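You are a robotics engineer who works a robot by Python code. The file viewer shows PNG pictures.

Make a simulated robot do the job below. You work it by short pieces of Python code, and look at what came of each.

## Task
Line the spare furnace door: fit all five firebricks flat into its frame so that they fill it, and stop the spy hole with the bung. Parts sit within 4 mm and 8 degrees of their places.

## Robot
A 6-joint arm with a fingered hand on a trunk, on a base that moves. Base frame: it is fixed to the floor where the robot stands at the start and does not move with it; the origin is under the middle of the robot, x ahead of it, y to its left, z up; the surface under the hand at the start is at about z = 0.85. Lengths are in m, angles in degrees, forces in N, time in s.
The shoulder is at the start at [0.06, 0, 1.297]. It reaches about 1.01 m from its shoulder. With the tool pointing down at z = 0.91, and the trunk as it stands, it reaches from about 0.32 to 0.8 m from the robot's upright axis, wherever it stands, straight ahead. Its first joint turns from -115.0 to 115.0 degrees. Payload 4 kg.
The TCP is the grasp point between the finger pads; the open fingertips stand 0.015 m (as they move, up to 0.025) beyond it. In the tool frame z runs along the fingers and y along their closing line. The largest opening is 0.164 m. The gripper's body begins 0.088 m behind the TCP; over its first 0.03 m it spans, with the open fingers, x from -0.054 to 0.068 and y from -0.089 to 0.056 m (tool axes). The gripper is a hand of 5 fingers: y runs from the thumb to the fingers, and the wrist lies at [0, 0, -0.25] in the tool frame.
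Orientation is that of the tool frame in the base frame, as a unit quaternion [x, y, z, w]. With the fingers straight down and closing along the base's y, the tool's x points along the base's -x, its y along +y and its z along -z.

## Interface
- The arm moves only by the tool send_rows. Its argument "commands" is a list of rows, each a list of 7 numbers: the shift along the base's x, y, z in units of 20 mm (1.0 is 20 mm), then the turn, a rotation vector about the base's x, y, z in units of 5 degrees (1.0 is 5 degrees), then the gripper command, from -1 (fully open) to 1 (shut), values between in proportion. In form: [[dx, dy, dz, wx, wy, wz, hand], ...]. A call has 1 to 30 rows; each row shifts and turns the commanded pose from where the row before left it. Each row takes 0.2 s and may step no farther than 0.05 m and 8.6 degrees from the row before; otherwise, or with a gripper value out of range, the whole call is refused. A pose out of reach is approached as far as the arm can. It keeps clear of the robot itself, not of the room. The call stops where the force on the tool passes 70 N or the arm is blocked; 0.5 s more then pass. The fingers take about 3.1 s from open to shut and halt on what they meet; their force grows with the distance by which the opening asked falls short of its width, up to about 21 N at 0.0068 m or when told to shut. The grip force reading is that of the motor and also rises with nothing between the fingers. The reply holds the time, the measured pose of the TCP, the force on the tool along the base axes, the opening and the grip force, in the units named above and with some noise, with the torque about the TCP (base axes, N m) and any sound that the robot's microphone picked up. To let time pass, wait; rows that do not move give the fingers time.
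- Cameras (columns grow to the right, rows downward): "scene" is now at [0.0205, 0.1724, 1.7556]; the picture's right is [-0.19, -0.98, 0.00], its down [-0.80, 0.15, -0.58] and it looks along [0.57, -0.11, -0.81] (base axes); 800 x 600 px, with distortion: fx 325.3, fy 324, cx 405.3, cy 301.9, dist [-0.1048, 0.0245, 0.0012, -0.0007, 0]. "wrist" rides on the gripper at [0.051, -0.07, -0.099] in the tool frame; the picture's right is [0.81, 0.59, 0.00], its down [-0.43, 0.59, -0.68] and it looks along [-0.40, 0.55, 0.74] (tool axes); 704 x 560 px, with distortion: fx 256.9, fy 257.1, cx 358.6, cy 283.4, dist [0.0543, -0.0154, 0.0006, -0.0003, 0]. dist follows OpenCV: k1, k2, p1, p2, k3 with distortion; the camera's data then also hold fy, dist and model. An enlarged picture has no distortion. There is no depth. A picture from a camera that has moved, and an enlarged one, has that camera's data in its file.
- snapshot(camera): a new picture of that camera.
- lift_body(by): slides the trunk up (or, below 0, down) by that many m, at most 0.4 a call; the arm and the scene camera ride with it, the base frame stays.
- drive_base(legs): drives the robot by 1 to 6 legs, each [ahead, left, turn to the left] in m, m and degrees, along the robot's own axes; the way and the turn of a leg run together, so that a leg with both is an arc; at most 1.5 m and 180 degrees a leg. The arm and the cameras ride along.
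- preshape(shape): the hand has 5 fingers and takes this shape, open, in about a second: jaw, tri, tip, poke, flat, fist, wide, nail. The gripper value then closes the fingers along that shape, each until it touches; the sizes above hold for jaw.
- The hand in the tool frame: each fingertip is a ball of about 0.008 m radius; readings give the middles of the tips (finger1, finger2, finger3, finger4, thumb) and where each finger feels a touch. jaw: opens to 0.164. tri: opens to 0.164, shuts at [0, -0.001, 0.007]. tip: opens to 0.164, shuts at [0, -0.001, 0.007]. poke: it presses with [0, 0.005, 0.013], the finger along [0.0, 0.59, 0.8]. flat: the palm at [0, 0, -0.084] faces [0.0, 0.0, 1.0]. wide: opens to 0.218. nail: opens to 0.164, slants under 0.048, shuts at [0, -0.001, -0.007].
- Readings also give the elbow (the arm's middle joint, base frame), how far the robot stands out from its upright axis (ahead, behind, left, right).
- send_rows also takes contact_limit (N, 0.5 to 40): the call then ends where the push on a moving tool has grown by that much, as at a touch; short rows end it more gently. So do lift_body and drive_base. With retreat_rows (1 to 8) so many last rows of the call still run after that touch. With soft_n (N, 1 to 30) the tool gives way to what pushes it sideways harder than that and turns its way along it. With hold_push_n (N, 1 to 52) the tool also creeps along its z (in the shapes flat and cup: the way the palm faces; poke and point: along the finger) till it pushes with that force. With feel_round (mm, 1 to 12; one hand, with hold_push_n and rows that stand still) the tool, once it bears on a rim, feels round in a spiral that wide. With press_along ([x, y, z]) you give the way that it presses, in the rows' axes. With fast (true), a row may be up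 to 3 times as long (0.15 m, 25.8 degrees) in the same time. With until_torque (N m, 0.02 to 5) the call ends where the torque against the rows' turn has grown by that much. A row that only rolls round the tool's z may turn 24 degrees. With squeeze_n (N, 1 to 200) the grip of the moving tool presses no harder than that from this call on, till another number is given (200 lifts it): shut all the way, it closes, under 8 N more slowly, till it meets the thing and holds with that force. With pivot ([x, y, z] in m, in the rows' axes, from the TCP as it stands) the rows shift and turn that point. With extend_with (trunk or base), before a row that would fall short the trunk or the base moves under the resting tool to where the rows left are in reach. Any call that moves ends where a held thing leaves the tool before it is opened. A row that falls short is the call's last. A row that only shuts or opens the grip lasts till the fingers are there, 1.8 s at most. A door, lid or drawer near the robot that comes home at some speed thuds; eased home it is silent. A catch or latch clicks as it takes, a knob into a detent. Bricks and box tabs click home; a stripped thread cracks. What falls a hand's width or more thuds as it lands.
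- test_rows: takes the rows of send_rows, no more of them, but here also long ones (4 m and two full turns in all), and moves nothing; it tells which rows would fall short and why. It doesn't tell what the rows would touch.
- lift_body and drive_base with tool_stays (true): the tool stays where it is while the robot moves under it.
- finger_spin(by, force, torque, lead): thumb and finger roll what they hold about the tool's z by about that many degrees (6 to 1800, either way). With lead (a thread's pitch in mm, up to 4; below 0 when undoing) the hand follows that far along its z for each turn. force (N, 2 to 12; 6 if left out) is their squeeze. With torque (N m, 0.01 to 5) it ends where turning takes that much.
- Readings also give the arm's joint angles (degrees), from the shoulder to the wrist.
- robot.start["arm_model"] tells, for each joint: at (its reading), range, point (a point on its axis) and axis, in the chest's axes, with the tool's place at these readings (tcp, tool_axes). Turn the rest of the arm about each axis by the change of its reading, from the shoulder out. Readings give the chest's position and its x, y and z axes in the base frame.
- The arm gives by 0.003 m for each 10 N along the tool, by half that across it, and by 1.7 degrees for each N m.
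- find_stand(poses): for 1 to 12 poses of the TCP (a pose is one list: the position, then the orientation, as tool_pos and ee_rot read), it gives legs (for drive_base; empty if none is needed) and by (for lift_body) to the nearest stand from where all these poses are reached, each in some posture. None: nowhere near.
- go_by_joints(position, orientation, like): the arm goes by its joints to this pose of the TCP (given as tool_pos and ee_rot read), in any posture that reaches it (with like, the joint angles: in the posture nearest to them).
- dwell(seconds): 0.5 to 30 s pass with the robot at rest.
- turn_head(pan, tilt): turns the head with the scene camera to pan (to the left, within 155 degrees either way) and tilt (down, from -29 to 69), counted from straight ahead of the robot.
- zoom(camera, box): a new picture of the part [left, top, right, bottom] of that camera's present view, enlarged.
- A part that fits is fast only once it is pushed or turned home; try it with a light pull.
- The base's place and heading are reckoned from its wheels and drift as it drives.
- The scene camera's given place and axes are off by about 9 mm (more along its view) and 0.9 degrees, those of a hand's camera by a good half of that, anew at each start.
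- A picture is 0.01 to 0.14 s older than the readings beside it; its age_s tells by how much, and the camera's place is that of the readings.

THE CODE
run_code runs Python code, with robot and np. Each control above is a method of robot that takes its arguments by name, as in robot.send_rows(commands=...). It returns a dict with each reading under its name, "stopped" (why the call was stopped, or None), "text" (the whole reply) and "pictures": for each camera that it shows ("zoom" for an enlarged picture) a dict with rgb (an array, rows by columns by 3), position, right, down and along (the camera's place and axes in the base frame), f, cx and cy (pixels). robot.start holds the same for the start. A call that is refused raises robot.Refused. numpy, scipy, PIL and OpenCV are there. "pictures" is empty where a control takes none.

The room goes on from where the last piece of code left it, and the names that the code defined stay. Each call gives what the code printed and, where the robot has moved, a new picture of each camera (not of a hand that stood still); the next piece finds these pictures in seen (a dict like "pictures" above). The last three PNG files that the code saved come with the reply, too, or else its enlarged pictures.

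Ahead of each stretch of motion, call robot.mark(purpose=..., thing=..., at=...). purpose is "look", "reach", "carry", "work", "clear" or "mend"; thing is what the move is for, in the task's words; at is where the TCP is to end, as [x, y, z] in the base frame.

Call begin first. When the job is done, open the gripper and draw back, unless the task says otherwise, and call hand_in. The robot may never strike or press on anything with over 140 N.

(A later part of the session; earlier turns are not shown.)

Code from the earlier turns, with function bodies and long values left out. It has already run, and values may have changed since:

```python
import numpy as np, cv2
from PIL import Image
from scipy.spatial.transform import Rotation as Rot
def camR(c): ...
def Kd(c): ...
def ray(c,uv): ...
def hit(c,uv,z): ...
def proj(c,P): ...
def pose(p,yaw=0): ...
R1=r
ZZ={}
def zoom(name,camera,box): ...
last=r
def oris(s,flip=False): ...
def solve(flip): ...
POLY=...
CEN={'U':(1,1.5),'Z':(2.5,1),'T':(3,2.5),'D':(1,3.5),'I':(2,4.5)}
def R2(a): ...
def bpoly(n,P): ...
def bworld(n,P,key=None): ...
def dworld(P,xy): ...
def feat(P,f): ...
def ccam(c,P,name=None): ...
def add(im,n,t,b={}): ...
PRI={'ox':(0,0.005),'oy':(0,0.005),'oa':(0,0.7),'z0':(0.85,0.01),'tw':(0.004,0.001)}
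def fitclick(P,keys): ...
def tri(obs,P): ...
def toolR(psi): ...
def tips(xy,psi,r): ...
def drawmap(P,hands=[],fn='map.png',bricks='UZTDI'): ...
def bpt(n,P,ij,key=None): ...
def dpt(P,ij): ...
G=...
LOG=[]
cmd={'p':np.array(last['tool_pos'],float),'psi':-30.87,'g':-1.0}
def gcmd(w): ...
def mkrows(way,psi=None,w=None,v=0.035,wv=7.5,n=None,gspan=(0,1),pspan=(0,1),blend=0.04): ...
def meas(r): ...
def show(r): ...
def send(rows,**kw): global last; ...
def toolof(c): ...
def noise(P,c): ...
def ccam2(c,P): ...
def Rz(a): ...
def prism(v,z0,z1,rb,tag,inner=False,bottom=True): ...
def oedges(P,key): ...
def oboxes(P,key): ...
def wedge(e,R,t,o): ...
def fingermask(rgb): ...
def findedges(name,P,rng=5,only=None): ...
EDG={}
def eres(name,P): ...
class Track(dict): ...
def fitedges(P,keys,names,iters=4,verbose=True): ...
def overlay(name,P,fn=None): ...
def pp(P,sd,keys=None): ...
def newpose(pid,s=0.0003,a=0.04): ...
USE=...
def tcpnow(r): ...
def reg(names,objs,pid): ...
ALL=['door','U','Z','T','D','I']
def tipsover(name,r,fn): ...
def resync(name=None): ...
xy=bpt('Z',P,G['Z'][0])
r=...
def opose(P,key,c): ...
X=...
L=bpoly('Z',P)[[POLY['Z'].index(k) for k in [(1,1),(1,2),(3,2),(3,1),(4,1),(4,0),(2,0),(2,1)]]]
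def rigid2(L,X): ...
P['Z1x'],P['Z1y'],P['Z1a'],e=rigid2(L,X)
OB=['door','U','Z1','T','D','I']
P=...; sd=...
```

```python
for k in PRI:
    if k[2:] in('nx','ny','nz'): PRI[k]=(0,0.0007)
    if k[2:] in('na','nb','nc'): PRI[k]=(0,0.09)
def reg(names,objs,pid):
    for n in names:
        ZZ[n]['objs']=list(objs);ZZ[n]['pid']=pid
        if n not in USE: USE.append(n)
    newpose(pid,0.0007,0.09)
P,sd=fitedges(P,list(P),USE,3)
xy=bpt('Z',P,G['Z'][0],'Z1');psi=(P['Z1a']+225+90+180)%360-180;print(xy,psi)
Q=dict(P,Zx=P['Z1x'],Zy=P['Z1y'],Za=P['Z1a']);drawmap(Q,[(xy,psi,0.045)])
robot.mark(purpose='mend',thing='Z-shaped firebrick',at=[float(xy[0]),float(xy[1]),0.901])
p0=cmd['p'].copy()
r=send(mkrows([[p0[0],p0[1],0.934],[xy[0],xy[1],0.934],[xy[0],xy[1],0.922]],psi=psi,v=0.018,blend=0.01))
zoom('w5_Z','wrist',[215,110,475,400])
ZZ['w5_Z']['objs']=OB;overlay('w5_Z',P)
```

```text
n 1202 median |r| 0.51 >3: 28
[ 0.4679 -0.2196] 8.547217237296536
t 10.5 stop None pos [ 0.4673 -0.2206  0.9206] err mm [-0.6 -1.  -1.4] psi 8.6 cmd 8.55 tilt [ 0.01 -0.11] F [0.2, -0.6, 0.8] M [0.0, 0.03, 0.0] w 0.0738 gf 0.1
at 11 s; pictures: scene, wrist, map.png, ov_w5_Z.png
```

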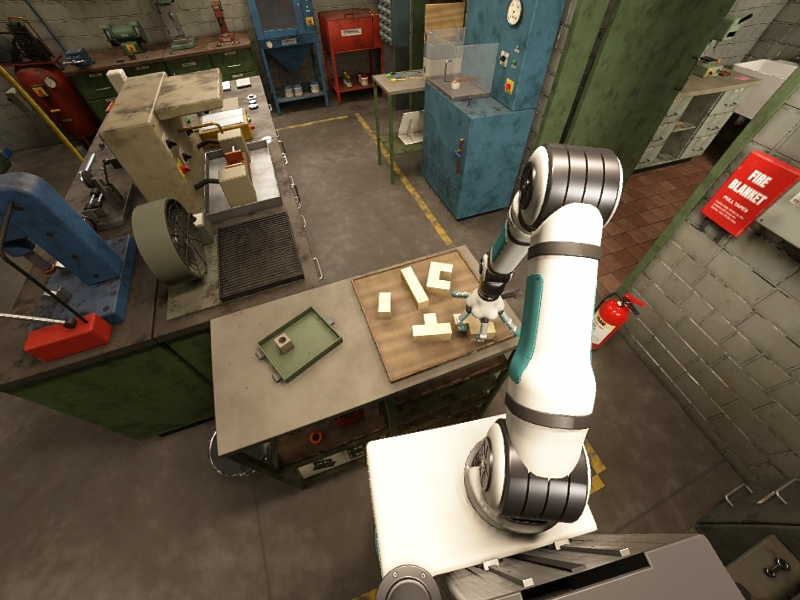

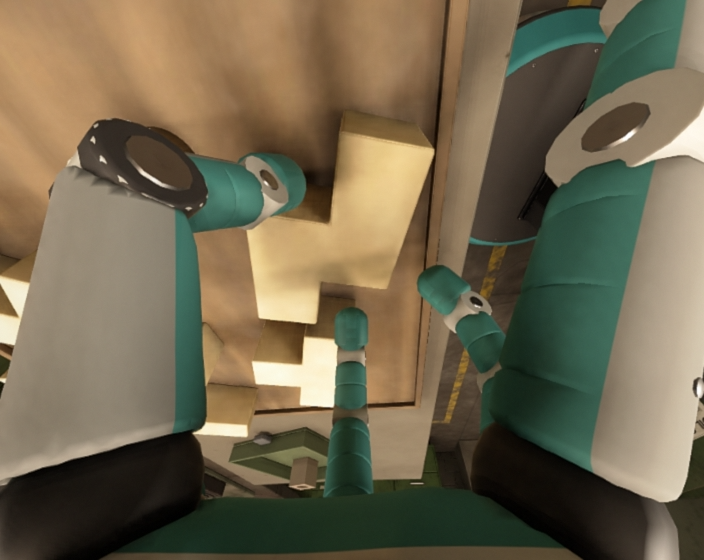

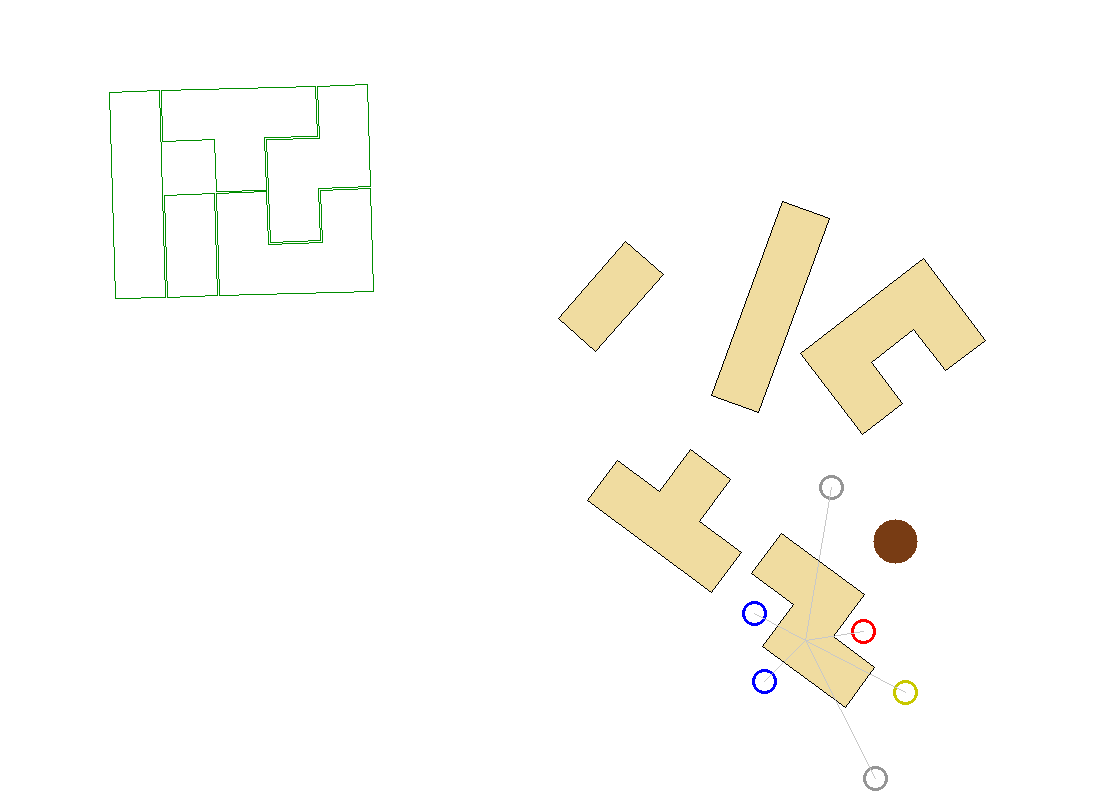

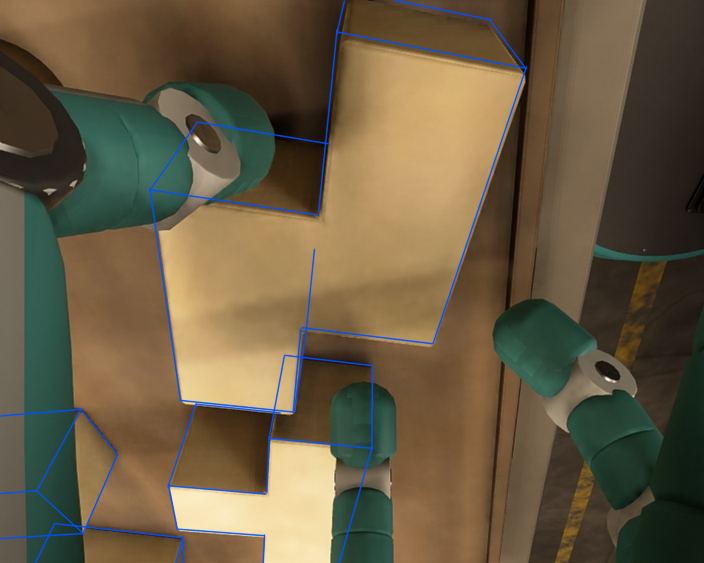

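```python
robot.mark(purpose='reach',thing='Z-shaped firebrick',at=[float(xy[0]),float(xy[1]),0.899])
r=send(mkrows([[xy[0],xy[1],0.900]],v=0.008),contact_limit=6)
if not r['stopped']:
    r=send([[0,0,0,0,0,0,1.0]])
    print(r['text'])
```

```text
t 11.9 stop None pos [ 0.4675 -0.2194  0.8991] err mm [-0.4  0.2 -0.9] psi 8.6 cmd 8.55 tilt [ 0.01 -0.11] F [-0.6, 0.2, -0.2] M [0.0, -0.04, 0.0] w 0.0738 gf 0.1
t 14.0 stop None pos [ 0.4676 -0.2191  0.8987] err mm [-0.3  0.5 -1.3] psi 8.6 cmd 8.55 tilt [ 0.01 -0.11] F [-0.7, -0.4, 0.2] M [0.03, -0.04, -0.03] w 0.0462 gf 21.2
clock: 14.0
tool_pos: [0.4676, -0.2191, 0.8987]
ee_rot: [-0.075, 0.997, -0.001, 0.0]
ft_force: [-0.7, -0.4, 0.2]
mean force: [-0.05, 0.22, 0.28]
ft_torque: [0.03, -0.04, -0.03]
grip_width: 0.0462
grasp_force: 21.2
shape: tri
fingertips: [[0.1007, -0.0329, -0.0013], [0.0184, 0.0246, 0.0057], [-0.018, 0.0233, 0.0065], [-0.1014, -0.0337, -0.0015], [0.0002, -0.0282, 0.0048]]
touch: [-, [0.0151, 0.0207, 0.0055], [-0.0144, 0.0199, 0.0058], -, [-0.0001, -0.0242, 0.0047]]
joint angles: [17.9, 46.6, 0.0, 111.6, 0.4, 21.7, -148.0]
elbow: [0.3449, -0.0788, 1.5108]
joints allow a turn about the tool's z of: [320.0, -20.0]
trunk travel left (down, up): [-0.825, 0.165]
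robot x, y, heading: [0.1067, 0.1671, -30.9]
stands out: [0.622, 0.324, 0.308, 0.317]
chest position: [0.1082, 0.1647, 1.2974]
chest axes: [[0.8576, -0.5144, -0.0017], [0.5144, 0.8576, -0.0001], [0.0016, -0.0008, 1.0]]
head pan, tilt: [-10.8, 54.5]
at 14 s; pictures: scene, wrist
```

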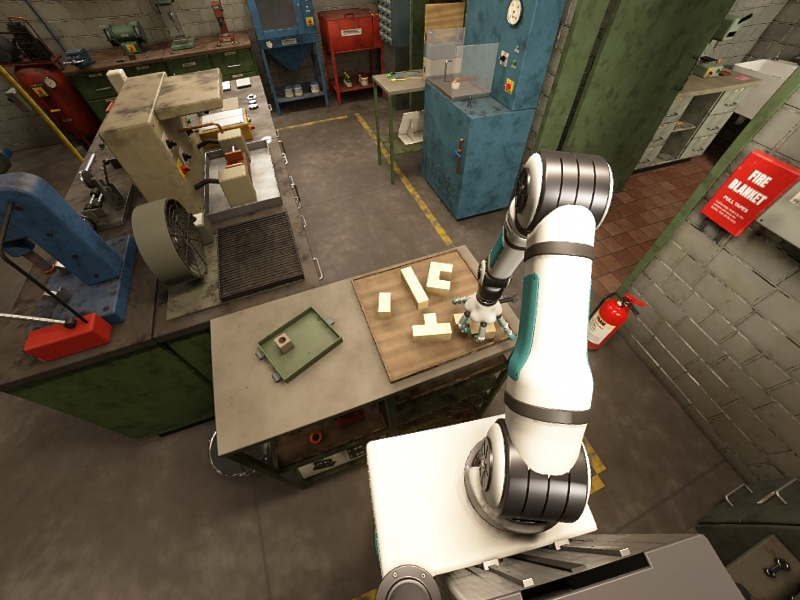

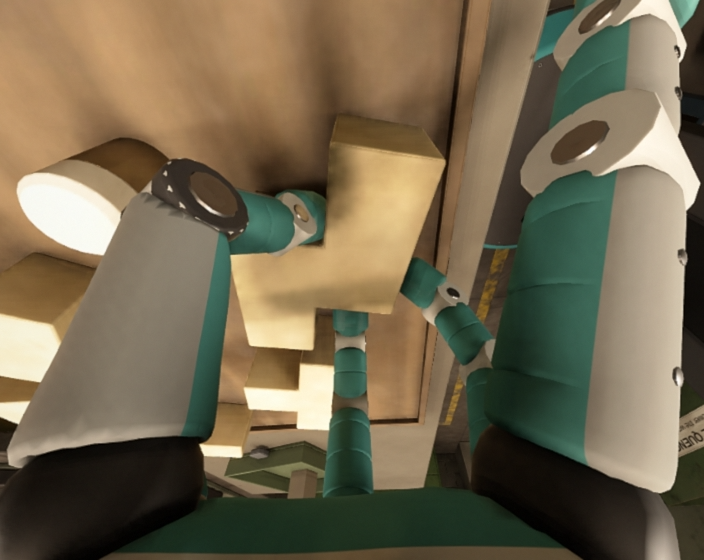

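```python
zoom('w6_Z','wrist',[215,105,475,375]);zoom('w6_J','wrist',[10,120,185,270]);zoom('s6_Z','scene',[435,275,520,350])
def inhand_from(key,src,name):
    """initial in-hand pose from a resting pose"""
    c=ZZ[name];R,t=toolof(c);Q,q=noise(P,c);R=Q@R;t=Q@t+q;Rb,tb=opose(P,src,c)
    P[key+'x'],P[key+'y'],P[key+'z']=R.T@(tb-t)
    M=Rot.from_quat([0,1,0,0]).as_matrix().T@R.T@Rb
    P[key+'a']=np.degrees(np.arctan2(M[1,0],M[0,0]));P[key+'u']=0.;P[key+'v']=0.
ZZ['w6_Z']['objs']=['Zh'];ZZ['w6_Z']['pid']=None
inhand_from('Zh','Z1','w6_Z');print({k:P[k] for k in P if k[:2]=='Zh'})
HK=lambda k:[k+a for a in 'xyzauv']
for rng in (12,6,3):
    EDG['w6_Z']=findedges('w6_Z',P,rng);P,s_=fitedges(P,HK('Zh'),['w6_Z'],4)
pp(P,s_);overlay('w6_Z',P)
for k in ('w6_J','s6_Z'): Image.fromarray(ZZ[k]['rgb']).save(k+'.png')
```

```text
{'Zhx': np.float64(-0.013496190722017826), 'Zhy': np.float64(-0.007241079315364806), 'Zhz': np.float64(-0.004472022919221512), 'Zha': np.float64(44.80991676083622), 'Zhu': 0.0, 'Zhv': 0.0}
n 24 median |r| 1.44 >3: 4
n 24 median |r| 0.57 >3: 2
n 24 median |r| 0.43 >3: 0
Zhx=-14.6±0.1  Zhy=-8.3±0.1  Zhz=-6.2±0.1  Zha=46.02±0.06  Zhu=0.20±0.20  Zhv=0.04±0.12
at 14 s; pictures: ov_w6_Z.png, w6_J.png, s6_Z.png
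```

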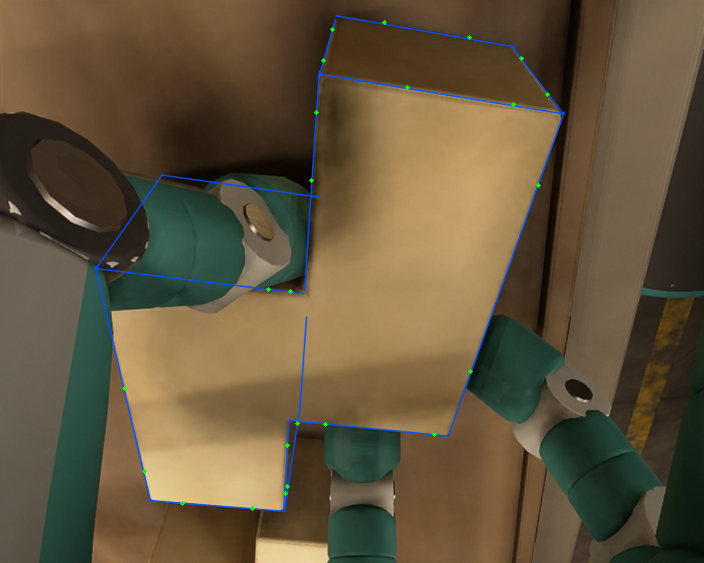

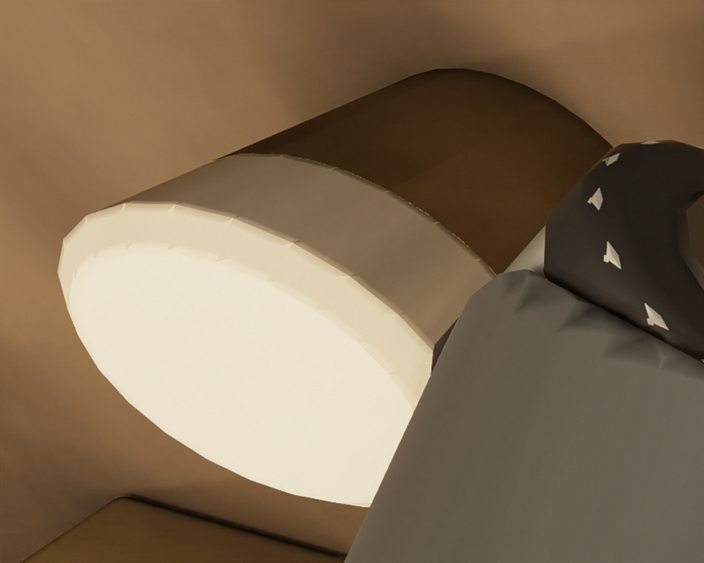

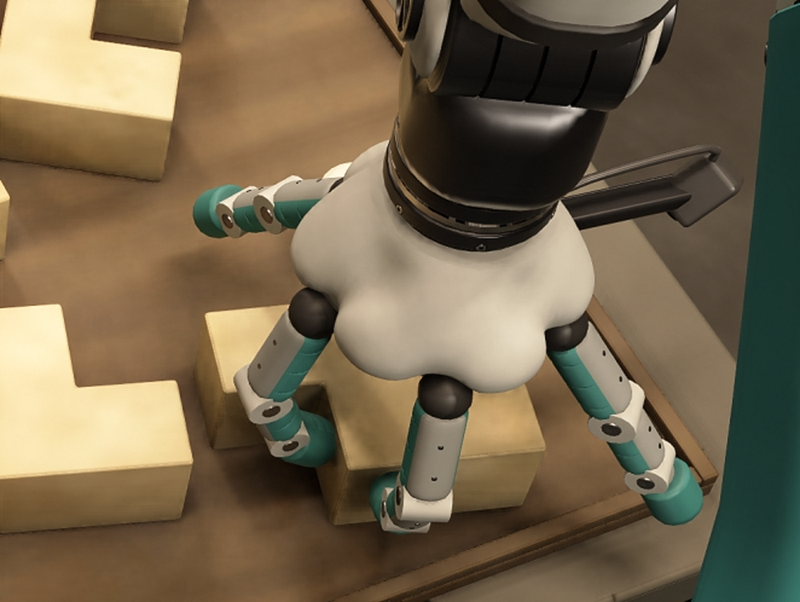

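```python
def target(n,key,dz=0,off=(0,0),da=0):
    psi=P['da']+da-P[key+'a'];psi=cmd['psi']+(psi-cmd['psi']+180)%360-180
    xy=dpt(P,np.array(CEN[n])+np.array(off)/P['p'])-toolR(psi).as_matrix()[:2,:2]@[P[key+'x'],P[key+'y']]
    return np.r_[xy,P['zf']+P['H']+P[key+'z']+dz],psi
tp,psi=target('Z','Zh',0.040);print(tp,psi)
p0=cmd['p'].copy()
rows=mkrows([[p0[0],p0[1],0.99],[tp[0],tp[1],0.99],tp],psi=psi,v=0.04,pspan=(0.2,0.9),blend=0.035)
print(len(rows),robot.test_rows(commands=rows)['text'])
robot.mark(purpose='carry',thing='Z-shaped firebrick',at=[float(tp[0]),float(tp[1]),float(tp[2]-0.04)])
r=send(rows);print(r['fingertips'])
zoom('w7_a','wrist',[180,60,540,400]);zoom('s7_door','scene',[245,290,365,385])
```

```text
[0.8301 0.1713 0.9336] -44.27031491804462
19 every row is in reach
fingertips at the last pose, as now bent (base frame): [[0.736, 0.219, 0.934], [0.834, 0.202, 0.927], [0.86, 0.176, 0.927], [0.881, 0.077, 0.934], [0.812, 0.152, 0.928]]
t 18.9 stop None pos [0.8308 0.1724 0.9326] err mm [ 0.7  1.1 -1. ] psi -44.16 cmd -44.27 tilt [-0.04 -0.11] F [-0.1, 1.0, -1.9] M [0.02, 0.02, -0.04] w 0.0457 gf 21.0
[[0.1005, -0.032, 0.0006], [0.0182, 0.0252, 0.0061], [-0.018, 0.0233, 0.0065], [-0.089, -0.0285, 0.0047], [0.0003, -0.0271, 0.0053]]
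at 19 s; pictures: scene, wrist, 063_zoom.png, 064_zoom.png
```

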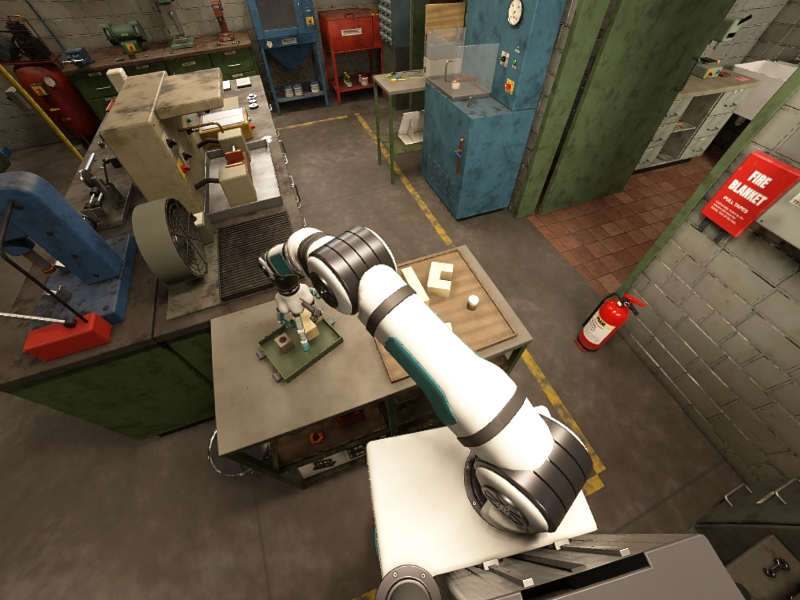

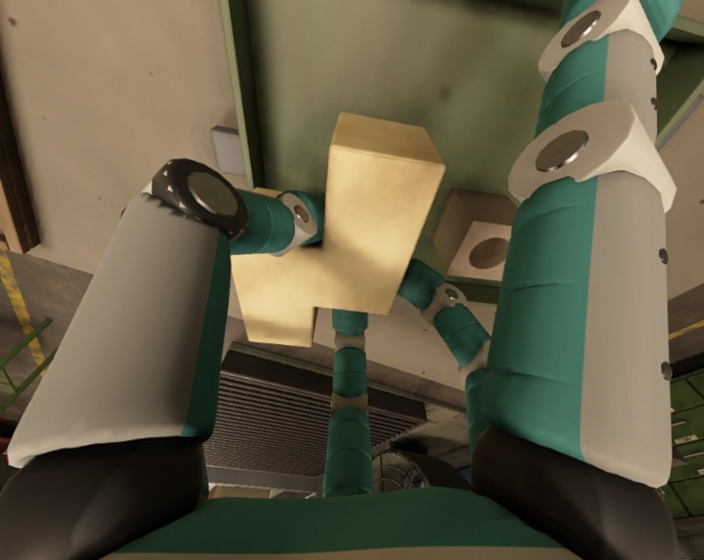

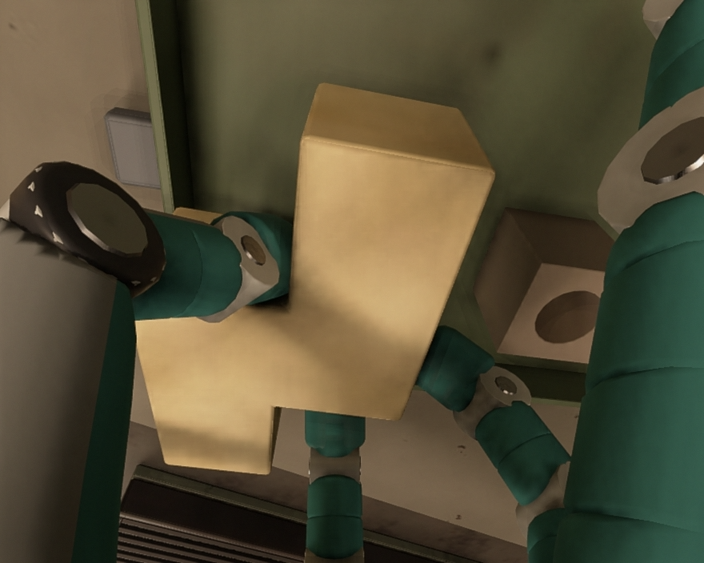

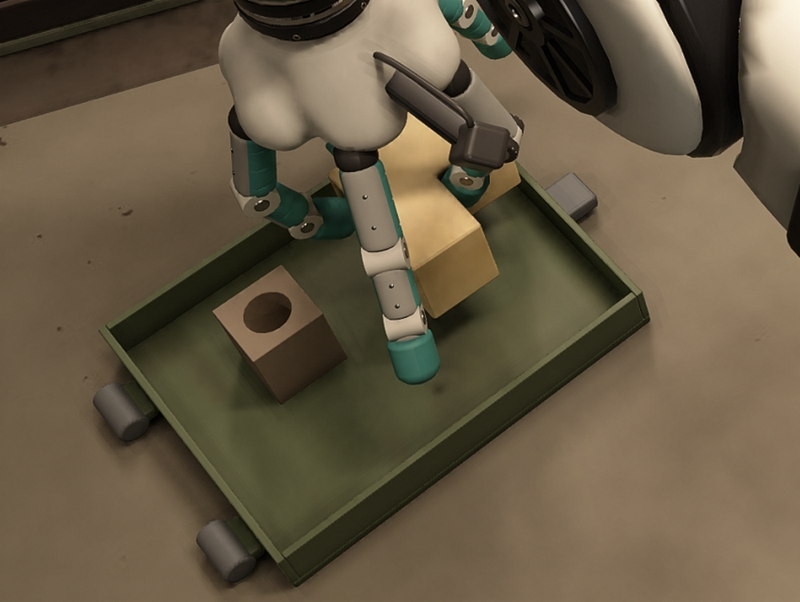

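```python
zoom('w7_b','wrist',[200,0,470,215]);zoom('w7_c','wrist',[410,170,560,320]);zoom('w7_d','wrist',[440,0,704,200])
P['Zh2x'],P['Zh2y'],P['Zh2z'],P['Zh2a'],P['Zh2u'],P['Zh2v']=[P[k] for k in HK('Zh')]
reg(['w7_a','w7_b','w7_c'],['door','Zh2'],'w7');reg(['s7_door'],['door'],'s7')
ZZ['s7_door']['mask']=[[(215,0),(800,0),(800,200),(520,190),(500,300),(440,390),(380,385),(355,240),(290,250),(225,210)]]
N7=['w7_a','w7_b','w7_c','s7_door']
EDG['w7_a']=findedges('w7_a',P,8,only=['Zh2']);P,s_=fitedges(P,HK('Zh2'),['w7_a'],4)
for n in ('w7_a','w7_b','w7_c'): overlay(n,P)
```

```text
n 22 median |r| 0.27 >3: 0
at 19 s; pictures: ov_w7_a.png, ov_w7_b.png, ov_w7_c.png
```

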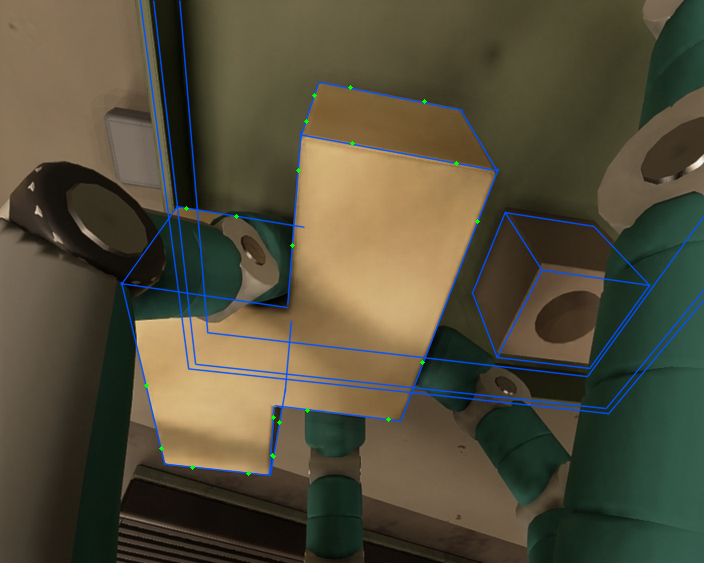

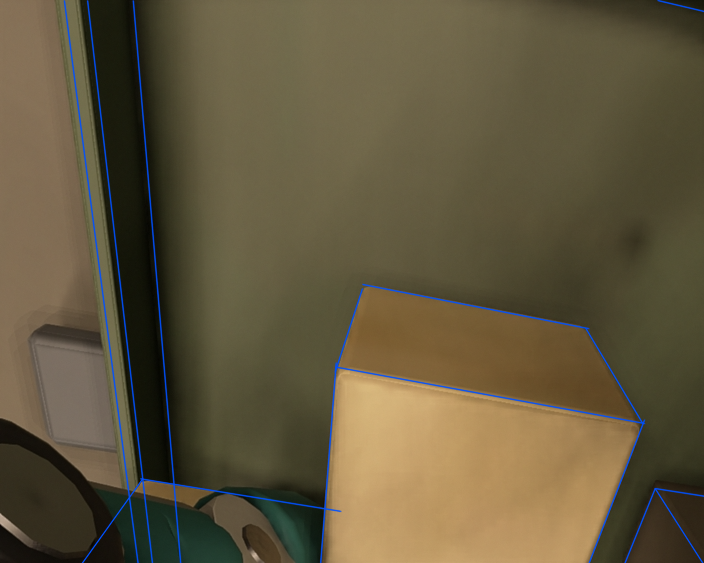

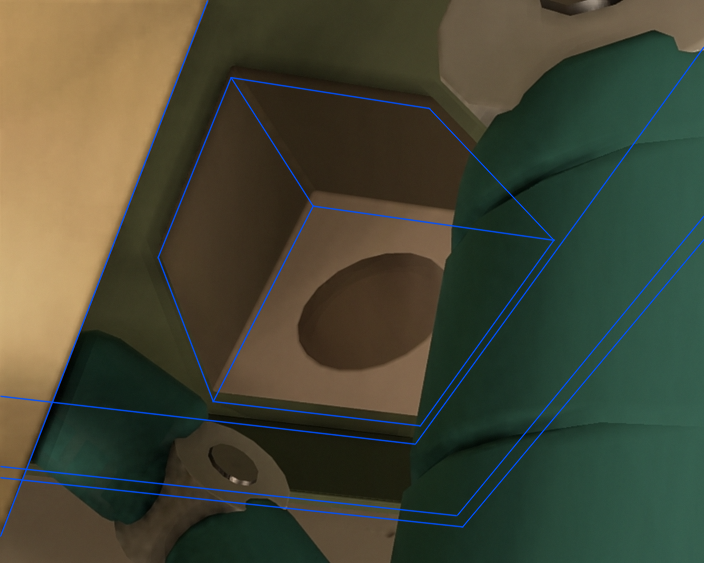

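```python
def rest(s=0.5):
    global last
    last=robot.dwell(seconds=s);show(last);return last
r=rest();print(r['fingertips'],r.get('mean force'))
zoom('w7_a','wrist',[180,60,540,400]);zoom('s7_door','scene',[245,290,365,385])
zoom('w7_b','wrist',[200,0,470,215]);zoom('w7_c','wrist',[410,170,560,320]);zoom('w7_d','wrist',[440,0,704,200])
reg(['w7_a','w7_b','w7_c'],['door','Zh2'],'w7');reg(['s7_door'],['door'],'s7')
ZZ['s7_door']['mask']=[[(215,0),(800,0),(800,200),(520,190),(500,300),(440,390),(380,385),(355,240),(290,250),(225,210)]]
ZZ['w7_c']['mask']=[[(430,0),(704,0),(704,563),(385,563),(445,200)],[(20,460),(80,320),(215,400),(300,490),(340,563),(100,563)]]
ZZ['w7_a']['mask']=[[(590,170),(640,0),(704,0),(704,563),(520,563),(575,400)],[(0,150),(120,170),(290,205),(290,305),(135,325),(120,563),(0,563)],[(415,370),(440,320),(535,390),(570,470),(520,520)],[(300,410),(370,410),(370,563),(300,563)]]
ZZ['w7_b']['mask']=[[(0,410),(140,490),(260,480),(325,510),(325,563),(0,563)]]
for n,rg in (('w7_a',8),('w7_b',16),('w7_c',16),('s7_door',5)): EDG[n]=findedges(n,P,rg)
P,sd=fitedges(P,list(P),USE,4)
for rng in (6,3):
    for n in N7: EDG[n]=findedges(n,P,rng)
    P,sd=fitedges(P,list(P),USE,3)
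pp(P,sd,[k for k in sd if k[2:3]!='n' or k[:2] in('w7',)])
for n in ('w7_a','w7_b','w7_c'): overlay(n,P)
```

```text
t 19.4 stop None pos [0.8308 0.1724 0.9324] err mm [ 0.7  1.1 -1.2] psi -44.16 cmd -44.27 tilt [-0.04 -0.11] F [0.0, -0.3, -2.4] M [-0.02, 0.0, 0.02] w 0.0452 gf 21.1
[[0.1005, -0.032, 0.0006], [0.0182, 0.0252, 0.0061], [-0.018, 0.0233, 0.0065], [-0.089, -0.0285, 0.0047], [0.0003, -0.0271, 0.0053]] [-0.03, 0.0, -2.51]
n 1314 median |r| 0.49 >3: 30
n 1326 median |r| 0.5 >3: 34
n 1326 median |r| 0.5 >3: 28
p=39.9±0.1  g=0.7±0.0  H=43.8±0.1  zt=860.2±0.7  z0=850.2±0.7  zf=856.0±0.7  zr=879.5±0.7  zs=901.0±0.7  Lx=161.6±0.4  Ly=202.0±0.5  tw=3.5±0.0  dx=811.4±1.7  dy=213.5±1.5  da=1.80±0.16  sx=19.9±0.1  sy=40.0±0.1  ss=38.5±0.1  Ux=693.2±1.0  Uy=-285.9±1.0  Ua=217.60±0.16  Zx=467.2±1.3  Zy=-268.1±1.5  Za=56.30±0.16  Tx=571.1±1.3  Ty=-122.6±1.3  Ta=143.42±0.16  Dx=731.4±1.2  Dy=-69.6±1.1  Da=-41.49±0.19  Ix=723.2±1.0  Iy=-192.1±1.0  Ia=-20.04±0.16  ox=-3.5±1.0  oy=-1.3±1.1  oa=-0.81±0.07  wtx=1.1±1.4  wrx=-0.12±0.05  wty=3.5±1.2  wry=0.64±0.11  wtz=7.9±1.3  wrz=-0.26±0.12  stx=-1.6±2.7  srx=0.86±0.05  sty=-6.9±1.2  sry=-0.01±0.10  stz=7.6±3.1  srz=0.11±0.13  Z1x=483.3±1.3  Z1y=-225.1±1.4  Z1a=53.61±0.17  Zhx=-14.6±10000.0  Zhy=-8.3±10000.0  Zhz=-6.2±10000.0  Zha=46.02±10.00  Zhu=0.20±10.00  Zhv=0.04±10.00  Zh2x=-15.8±1.4  Zh2y=-8.1±1.4  Zh2z=-5.2±0.8  Zh2a=45.33±0.17  Zh2u=-0.25±0.18  Zh2v=1.94±0.12  w7nx=0.6±0.6  w7ny=0.3±0.6  w7nz=0.4±0.4  w7na=-0.09±0.07  w7nb=0.03±0.07  w7nc=0.02±0.08
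at 19 s; pictures: scene, wrist, ov_w7_a.png, ov_w7_b.png, ov_w7_c.png
```

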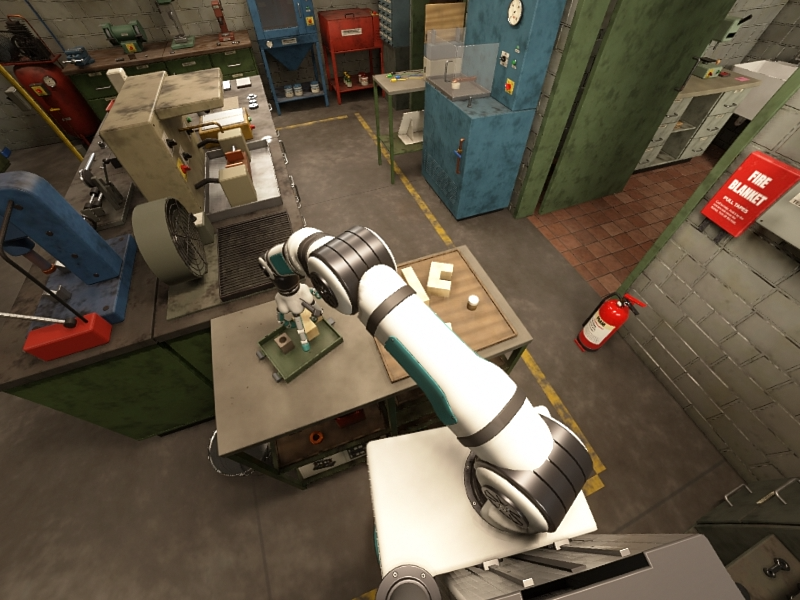

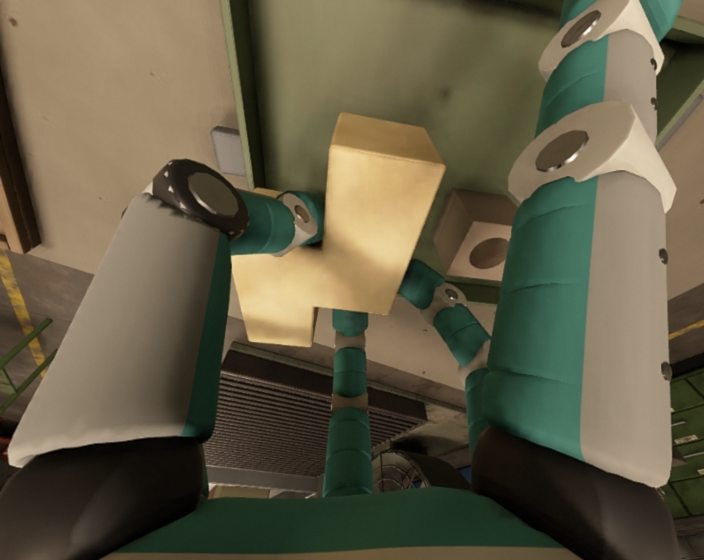

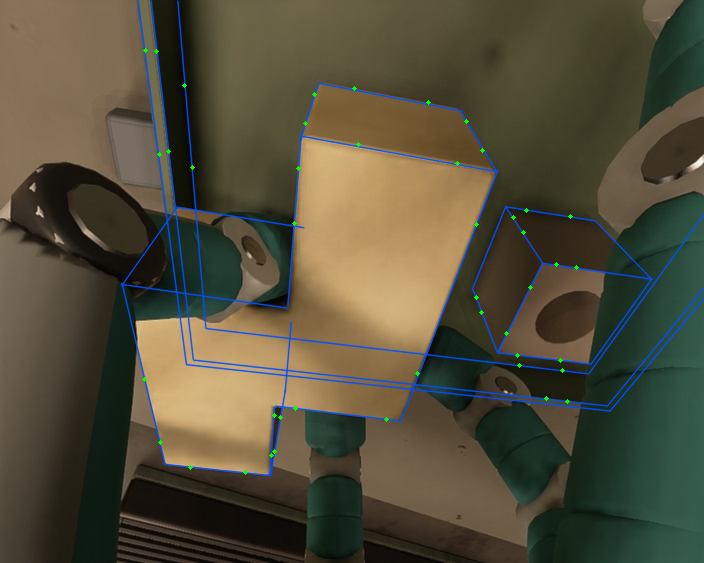

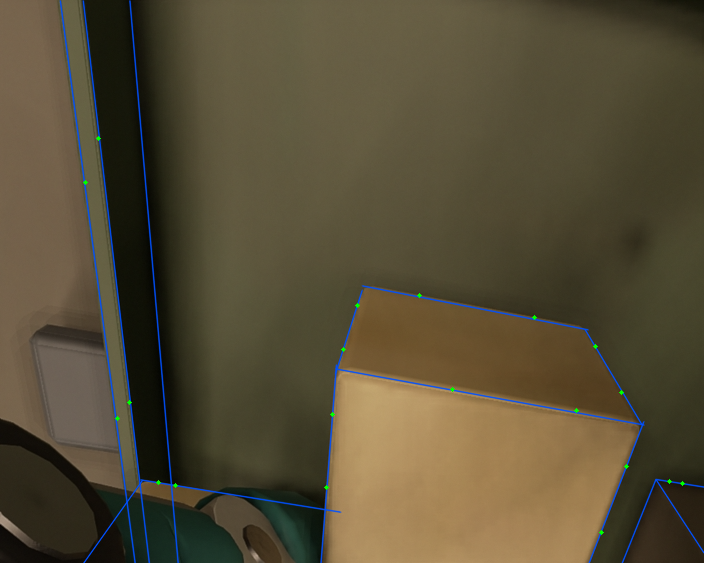

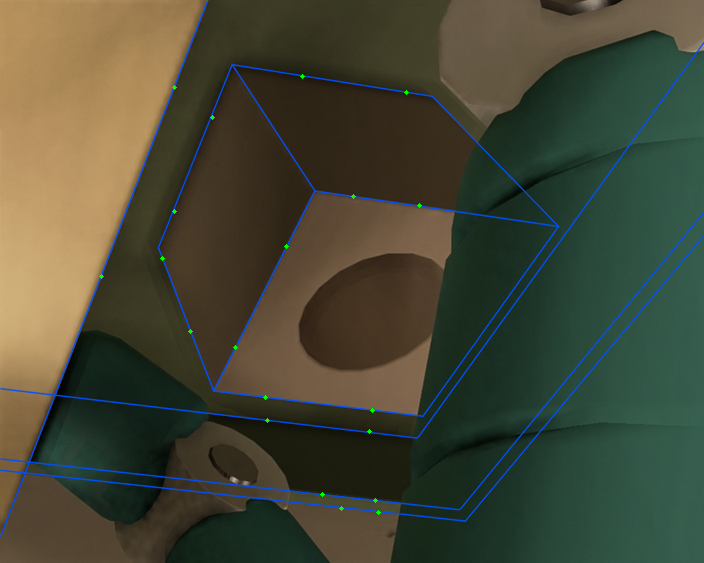

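```python
cmd['tilt']=np.zeros(3)
def cmdR(psi=None,tilt=None):
    return Rot.from_euler('z',cmd['psi'] if psi is None else psi,degrees=True)*Rot.from_rotvec(cmd['tilt'] if tilt is None else tilt,degrees=True)*Rot.from_quat([0,1,0,0])
_mk=mkrows
class Rows(list): pass
def mkrows(way,psi=None,tilt=None,tspan=(0,1),**kw):
    rows=_mk(way,psi=psi,**kw);n=len(rows);t0=cmd['tilt'];t1=t0 if tilt is None else np.array(tilt,float)
    ps=cmd['psi']+np.r_[0,np.cumsum([r_[5] for r_ in rows])*5];f=np.clip((np.arange(n+1)/n-tspan[0])/(tspan[1]-tspan[0]),0,1)
    Rs=[cmdR(ps[k],t0+(t1-t0)*f[k]) for k in range(n+1)]
    out=Rows()
    for k in range(n):
        out.append(rows[k][:3]+list(map(float,(Rs[k+1]*Rs[k].inv()).as_rotvec(degrees=True)/5))+[rows[k][6]])
    out.psi=ps;out.tilt=[t0+(t1-t0)*x for x in f];return out
def send(rows,**kw):
    global last
    for k in range(0,len(rows),30):
        part=list(rows[k:k+30])
        r=robot.send_rows(commands=part,**kw);last=r;a=np.array(part)
        cmd['p']=cmd['p']+a[:,:3].sum(0)*0.02;cmd['g']=part[-1][6]
        if isinstance(rows,Rows): cmd['psi']=rows.psi[k+len(part)];cmd['tilt']=rows.tilt[k+len(part)]
        LOG.append(r);show(r)
        if r['stopped']:
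            p,psi,_=meas(r);cmd['p']=p;cmd['psi']=psi
            cmd['tilt']=(Rot.from_euler('z',-psi,degrees=True)*Rot.from_quat(r['ee_rot'])*Rot.from_quat([0,1,0,0]).inv()).as_rotvec(degrees=True)*[1,1,0]
            print('touch',r.get('touch'));break
    if r.get('sound') or 'sound' in r['text'] or 'hear' in r['text']: print(r['text'])
    return r
def where(key,name):
    """held brick against its seat, in door axes (mm, deg)"""
    n=key[0];R,t=opose(P,key,ZZ[name]);Rd=Rz(P['da']);t0=np.r_[dpt(P,CEN[n]),P['zf']+P['H']]
    top=Rd.T@(t-t0);bot=Rd.T@(t+R@[0,0,-P['H']]-t0)+[0,0,P['H']]
    print(key,'top',np.round(top*1000,2),'bottom',np.round(bot*1000,2),'rot',np.round(Rot.from_matrix(Rd.T@R).as_rotvec(degrees=True),2))
def goal(key,name,dz,off=(0,0),da=0):
    """commanded pose that brings the held brick level to dz above its seat"""
    n=key[0];c=ZZ[name];R,t=opose(P,key,c);Rt,tt=toolof(c);Q,q=noise(P,c);tt=Q@tt+q
    Rdes=Rz(P['da']+da);tdes=np.r_[dpt(P,np.array(CEN[n])+np.array(off)/P['p']),P['zf']+P['H']+dz]
    D=Rdes@R.T;dp=tdes+D@(tt-t)-tt
    Rn=Rot.from_matrix(D)*cmdR();M=Rn.as_matrix();psi=np.degrees(np.arctan2(-M[0,1],M[1,1]));psi=cmd['psi']+(psi-cmd['psi']+180)%360-180
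    tilt=(Rot.from_euler('z',-psi,degrees=True)*Rn*Rot.from_quat([0,1,0,0]).inv()).as_rotvec(degrees=True)
    return cmd['p']+dp,psi+tilt[2],tilt*[1,1,0]
where('Zh2','w7_a');print(goal('Zh2','w7_a',0.004),cmd)
def tri2(obs):
    A=np.zeros((3,3));b=np.zeros(3)
    for im,uv in obs:
        c=ccam2(ZZ[im],P);v=ray(c,[uv])[0];M=np.eye(3)-np.outer(v,v);A+=M;b+=M@c['position']
    X=np.linalg.solve(A,b);return X,[np.round(proj(ccam2(ZZ[im],P),X)[0]-uv,1) for im,uv in obs]
X,e=tri2([('w7_a',(506,386)),('s7_door',(306,228))]);Rt,tt=toolof(ZZ['w7_a']);x=Rt.T@(X-tt);print('DIP',x,np.hypot(*x[:2]),e)
nrm=Rt@[0.809,-0.588,0];c=ccam2(ZZ['s7_door'],P);v=ray(c,[(260,205)])[0];Y=c['position']+v*((X-c['position'])@nrm)/(v@nrm);y=Rt.T@(Y-tt);print('PIP',y,y[:2]@[0.588,0.809],x[:2]@[0.588,0.809])
```

```text
Zh2 top [ 4.15  1.94 36.84] bottom [ 2.93  2.75 36.86] rot [ 1.05  1.59 -0.44]
(array([0.826 , 0.1691, 0.9003]), np.float64(-43.833601465396875), array([ 0.4132, -1.8625, -0.    ])) {'p': array([0.8301, 0.1713, 0.9336]), 'psi': np.float64(-44.270314918044626), 'g': 1.0, 'tilt': array([0., 0., 0.])}
DIP [ 0.0325  0.0332 -0.0097] 0.04648130305564277 [array([ 0.1, -0.4]), array([-0.1, -0.2])]
PIP [ 0.04    0.0435 -0.041 ] 0.05874916709438763 0.04599223506424073
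at 19 s; pictures: none, as the robot has not moved
```

```python
tp,psi,tl=goal('Zh2','w7_a',0.004,off=(-0.0006,0.0006))
rows=mkrows([tp+[0,0,0.026],tp],psi=psi,tilt=tl,v=0.007,pspan=(0,0.35),tspan=(0,0.35),blend=0.004)
r=send(rows,contact_limit=5)
def lookhand(tag,key,prev,objs,boxes,masks={},free=(),rngs=(10,5,3),show_=True):
    """zoom the wrist camera, fit the held brick, the pose noise and the free keys"""
    global P
    for a in 'xyzauv': P[key+a]=P[prev+a]
    names=[]
    for k,b in enumerate(boxes):
        n=f'{tag}_{k}';zoom(n,'wrist',b);names.append(n);ZZ[n]['mask']=masks.get(k,[])
    reg(names,objs+[key],tag)
    keys=HK(key)+[tag+'n'+a for a in 'xyzabc']+list(free)
    for rng in rngs:
        for n in names: EDG[n]=findedges(n,P,rng)
        P,s_=fitedges(P,keys,names,4)
    pp(P,s_);where(key,names[0])
    if show_:
        for n in names[:3]: overlay(n,P)
    return names
MZ={0:ZZ['w7_a']['mask'],1:ZZ['w7_b']['mask']}
lookhand('w8','Zh3','Zh2',['door'],[[180,60,540,400],[200,0,470,215]],MZ)
zoom('s8_door','scene',[245,290,365,385]);Image.fromarray(ZZ['s8_door']['rgb']).save('s8.png')
```

```text
t 21.5 stop None pos [0.8262 0.1704 0.8999] err mm [ 0.8  0.8 -0.4] psi -43.94 cmd -43.83 tilt [ 1.32 -1.03] F [0.3, 0.9, -2.3] M [0.03, -0.01, 0.0] w 0.0453 gf 21.1
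n 50 median |r| 0.44 >3: 3
n 54 median |r| 0.53 >3: 2
n 54 median |r| 0.45 >3: 0
Zh3x=-15.7±0.1  Zh3y=-8.1±0.1  Zh3z=-5.0±0.1  Zh3a=45.43±0.06  Zh3u=0.17±0.17  Zh3v=1.94±0.11  w8nx=0.4±0.3  w8ny=0.6±0.2  w8nz=0.0±0.2  w8na=0.02±0.08  w8nb=0.00±0.08  w8nc=-0.04±0.08
Zh3 top [-0.9  -1.01  5.45] bottom [-0.78 -0.67  5.45] rot [ 0.45 -0.16 -0.18]
at 22 s; pictures: scene, wrist, ov_w8_0.png, ov_w8_1.png, s8.png
```

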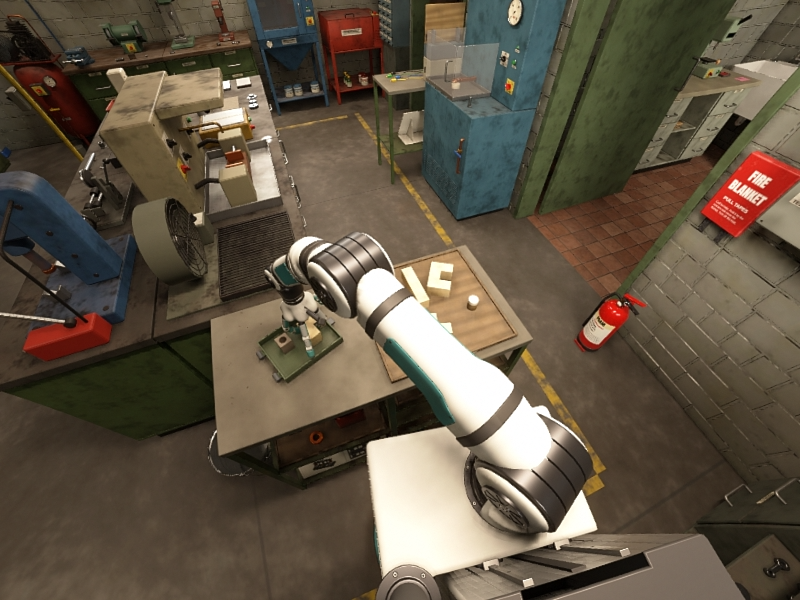

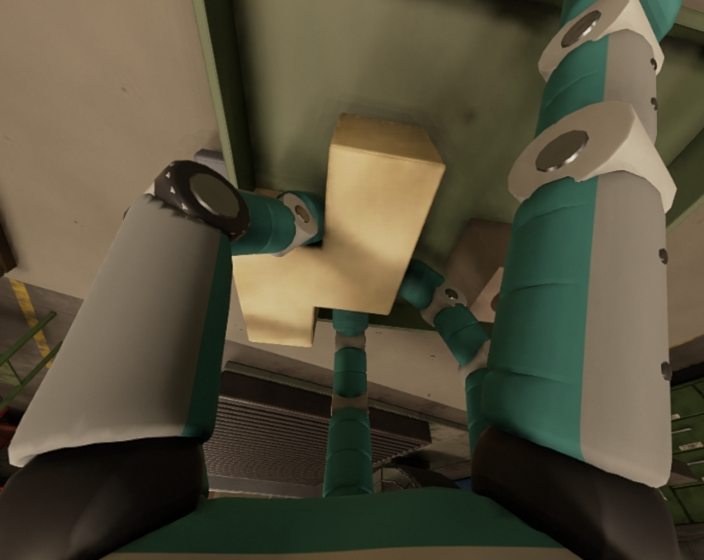

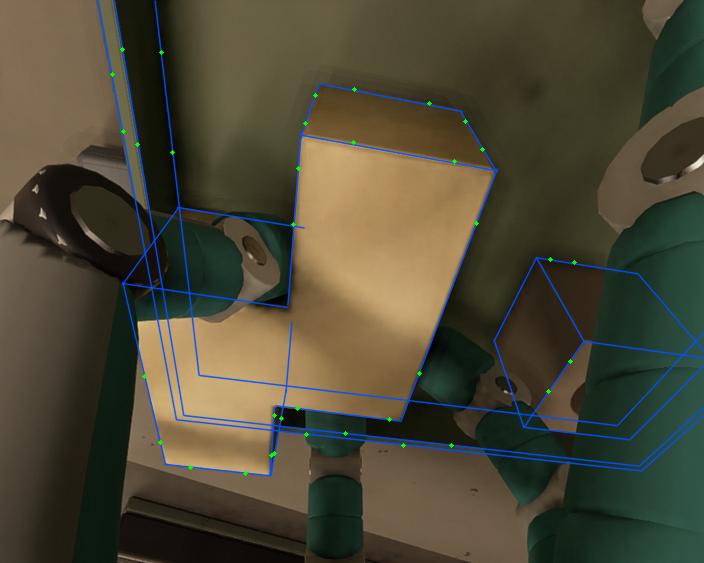

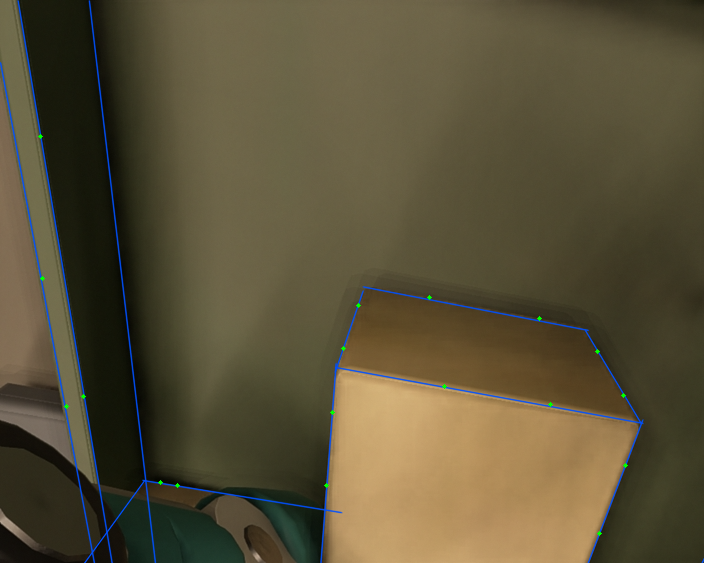

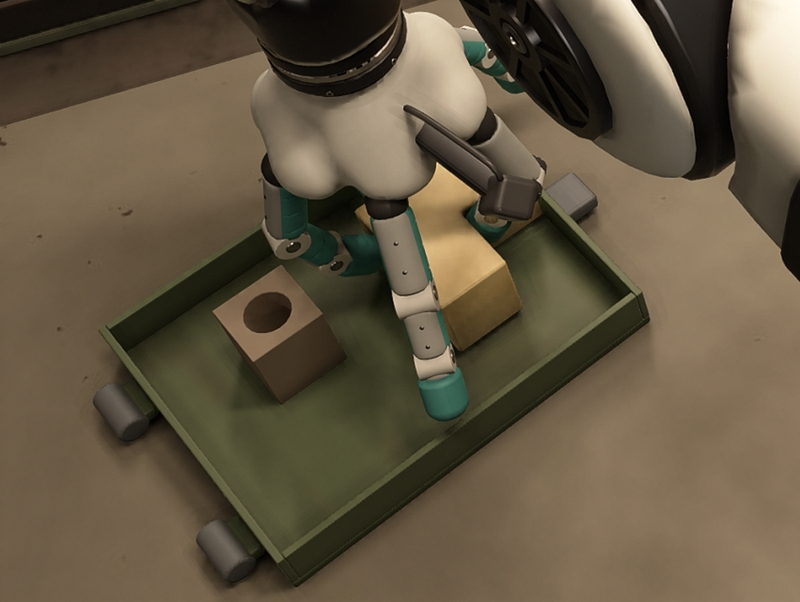

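```python
tp,psi,tl=goal('Zh3','w8_0',-0.0015)
rows=mkrows([tp+[0,0,0.004],tp],psi=psi,tilt=tl,v=0.002,pspan=(0,0.5),tspan=(0,0.5),blend=0.001)
r=send(rows,contact_limit=4)
lookhand('w9','Zh4','Zh3',['door'],[[180,60,540,400],[200,0,470,215]],MZ,show_=False)
```

```text
t 23.1 stop stopped in row 5: the force on the tool changed by as much as was asked; the commanded pose now lies on the row's line, as far along as the tool got pos [0.8271 0.1712 0.8955] err mm [0.9 0.6 2.2] psi -43.95 cmd -43.64 tilt [ 1.29 -1.39] F [0.5, 0.3, -2.1] M [0.05, -0.03, -0.01] w 0.0453 gf 21.5
touch [None, [0.014, 0.0203, 0.0055], [-0.0134, 0.0204, 0.0064], None, [0.0005, -0.0236, 0.0059]]
n 50 median |r| 0.47 >3: 4
n 50 median |r| 0.46 >3: 2
n 50 median |r| 0.43 >3: 0
Zh4x=-15.7±0.1  Zh4y=-8.1±0.1  Zh4z=-5.1±0.1  Zh4a=45.58±0.06  Zh4u=0.55±0.18  Zh4v=1.79±0.12  w9nx=-0.2±0.3  w9ny=0.4±0.2  w9nz=-1.1±0.2  w9na=-0.00±0.08  w9nb=0.06±0.08  w9nc=-0.02±0.08
Zh4 top [0.57 0.85 1.04] bottom [0.89 1.04 1.04] rot [ 0.25 -0.42 -0.13]
at 23 s; pictures: scene, wrist, 082_zoom.png, 083_zoom.png
```

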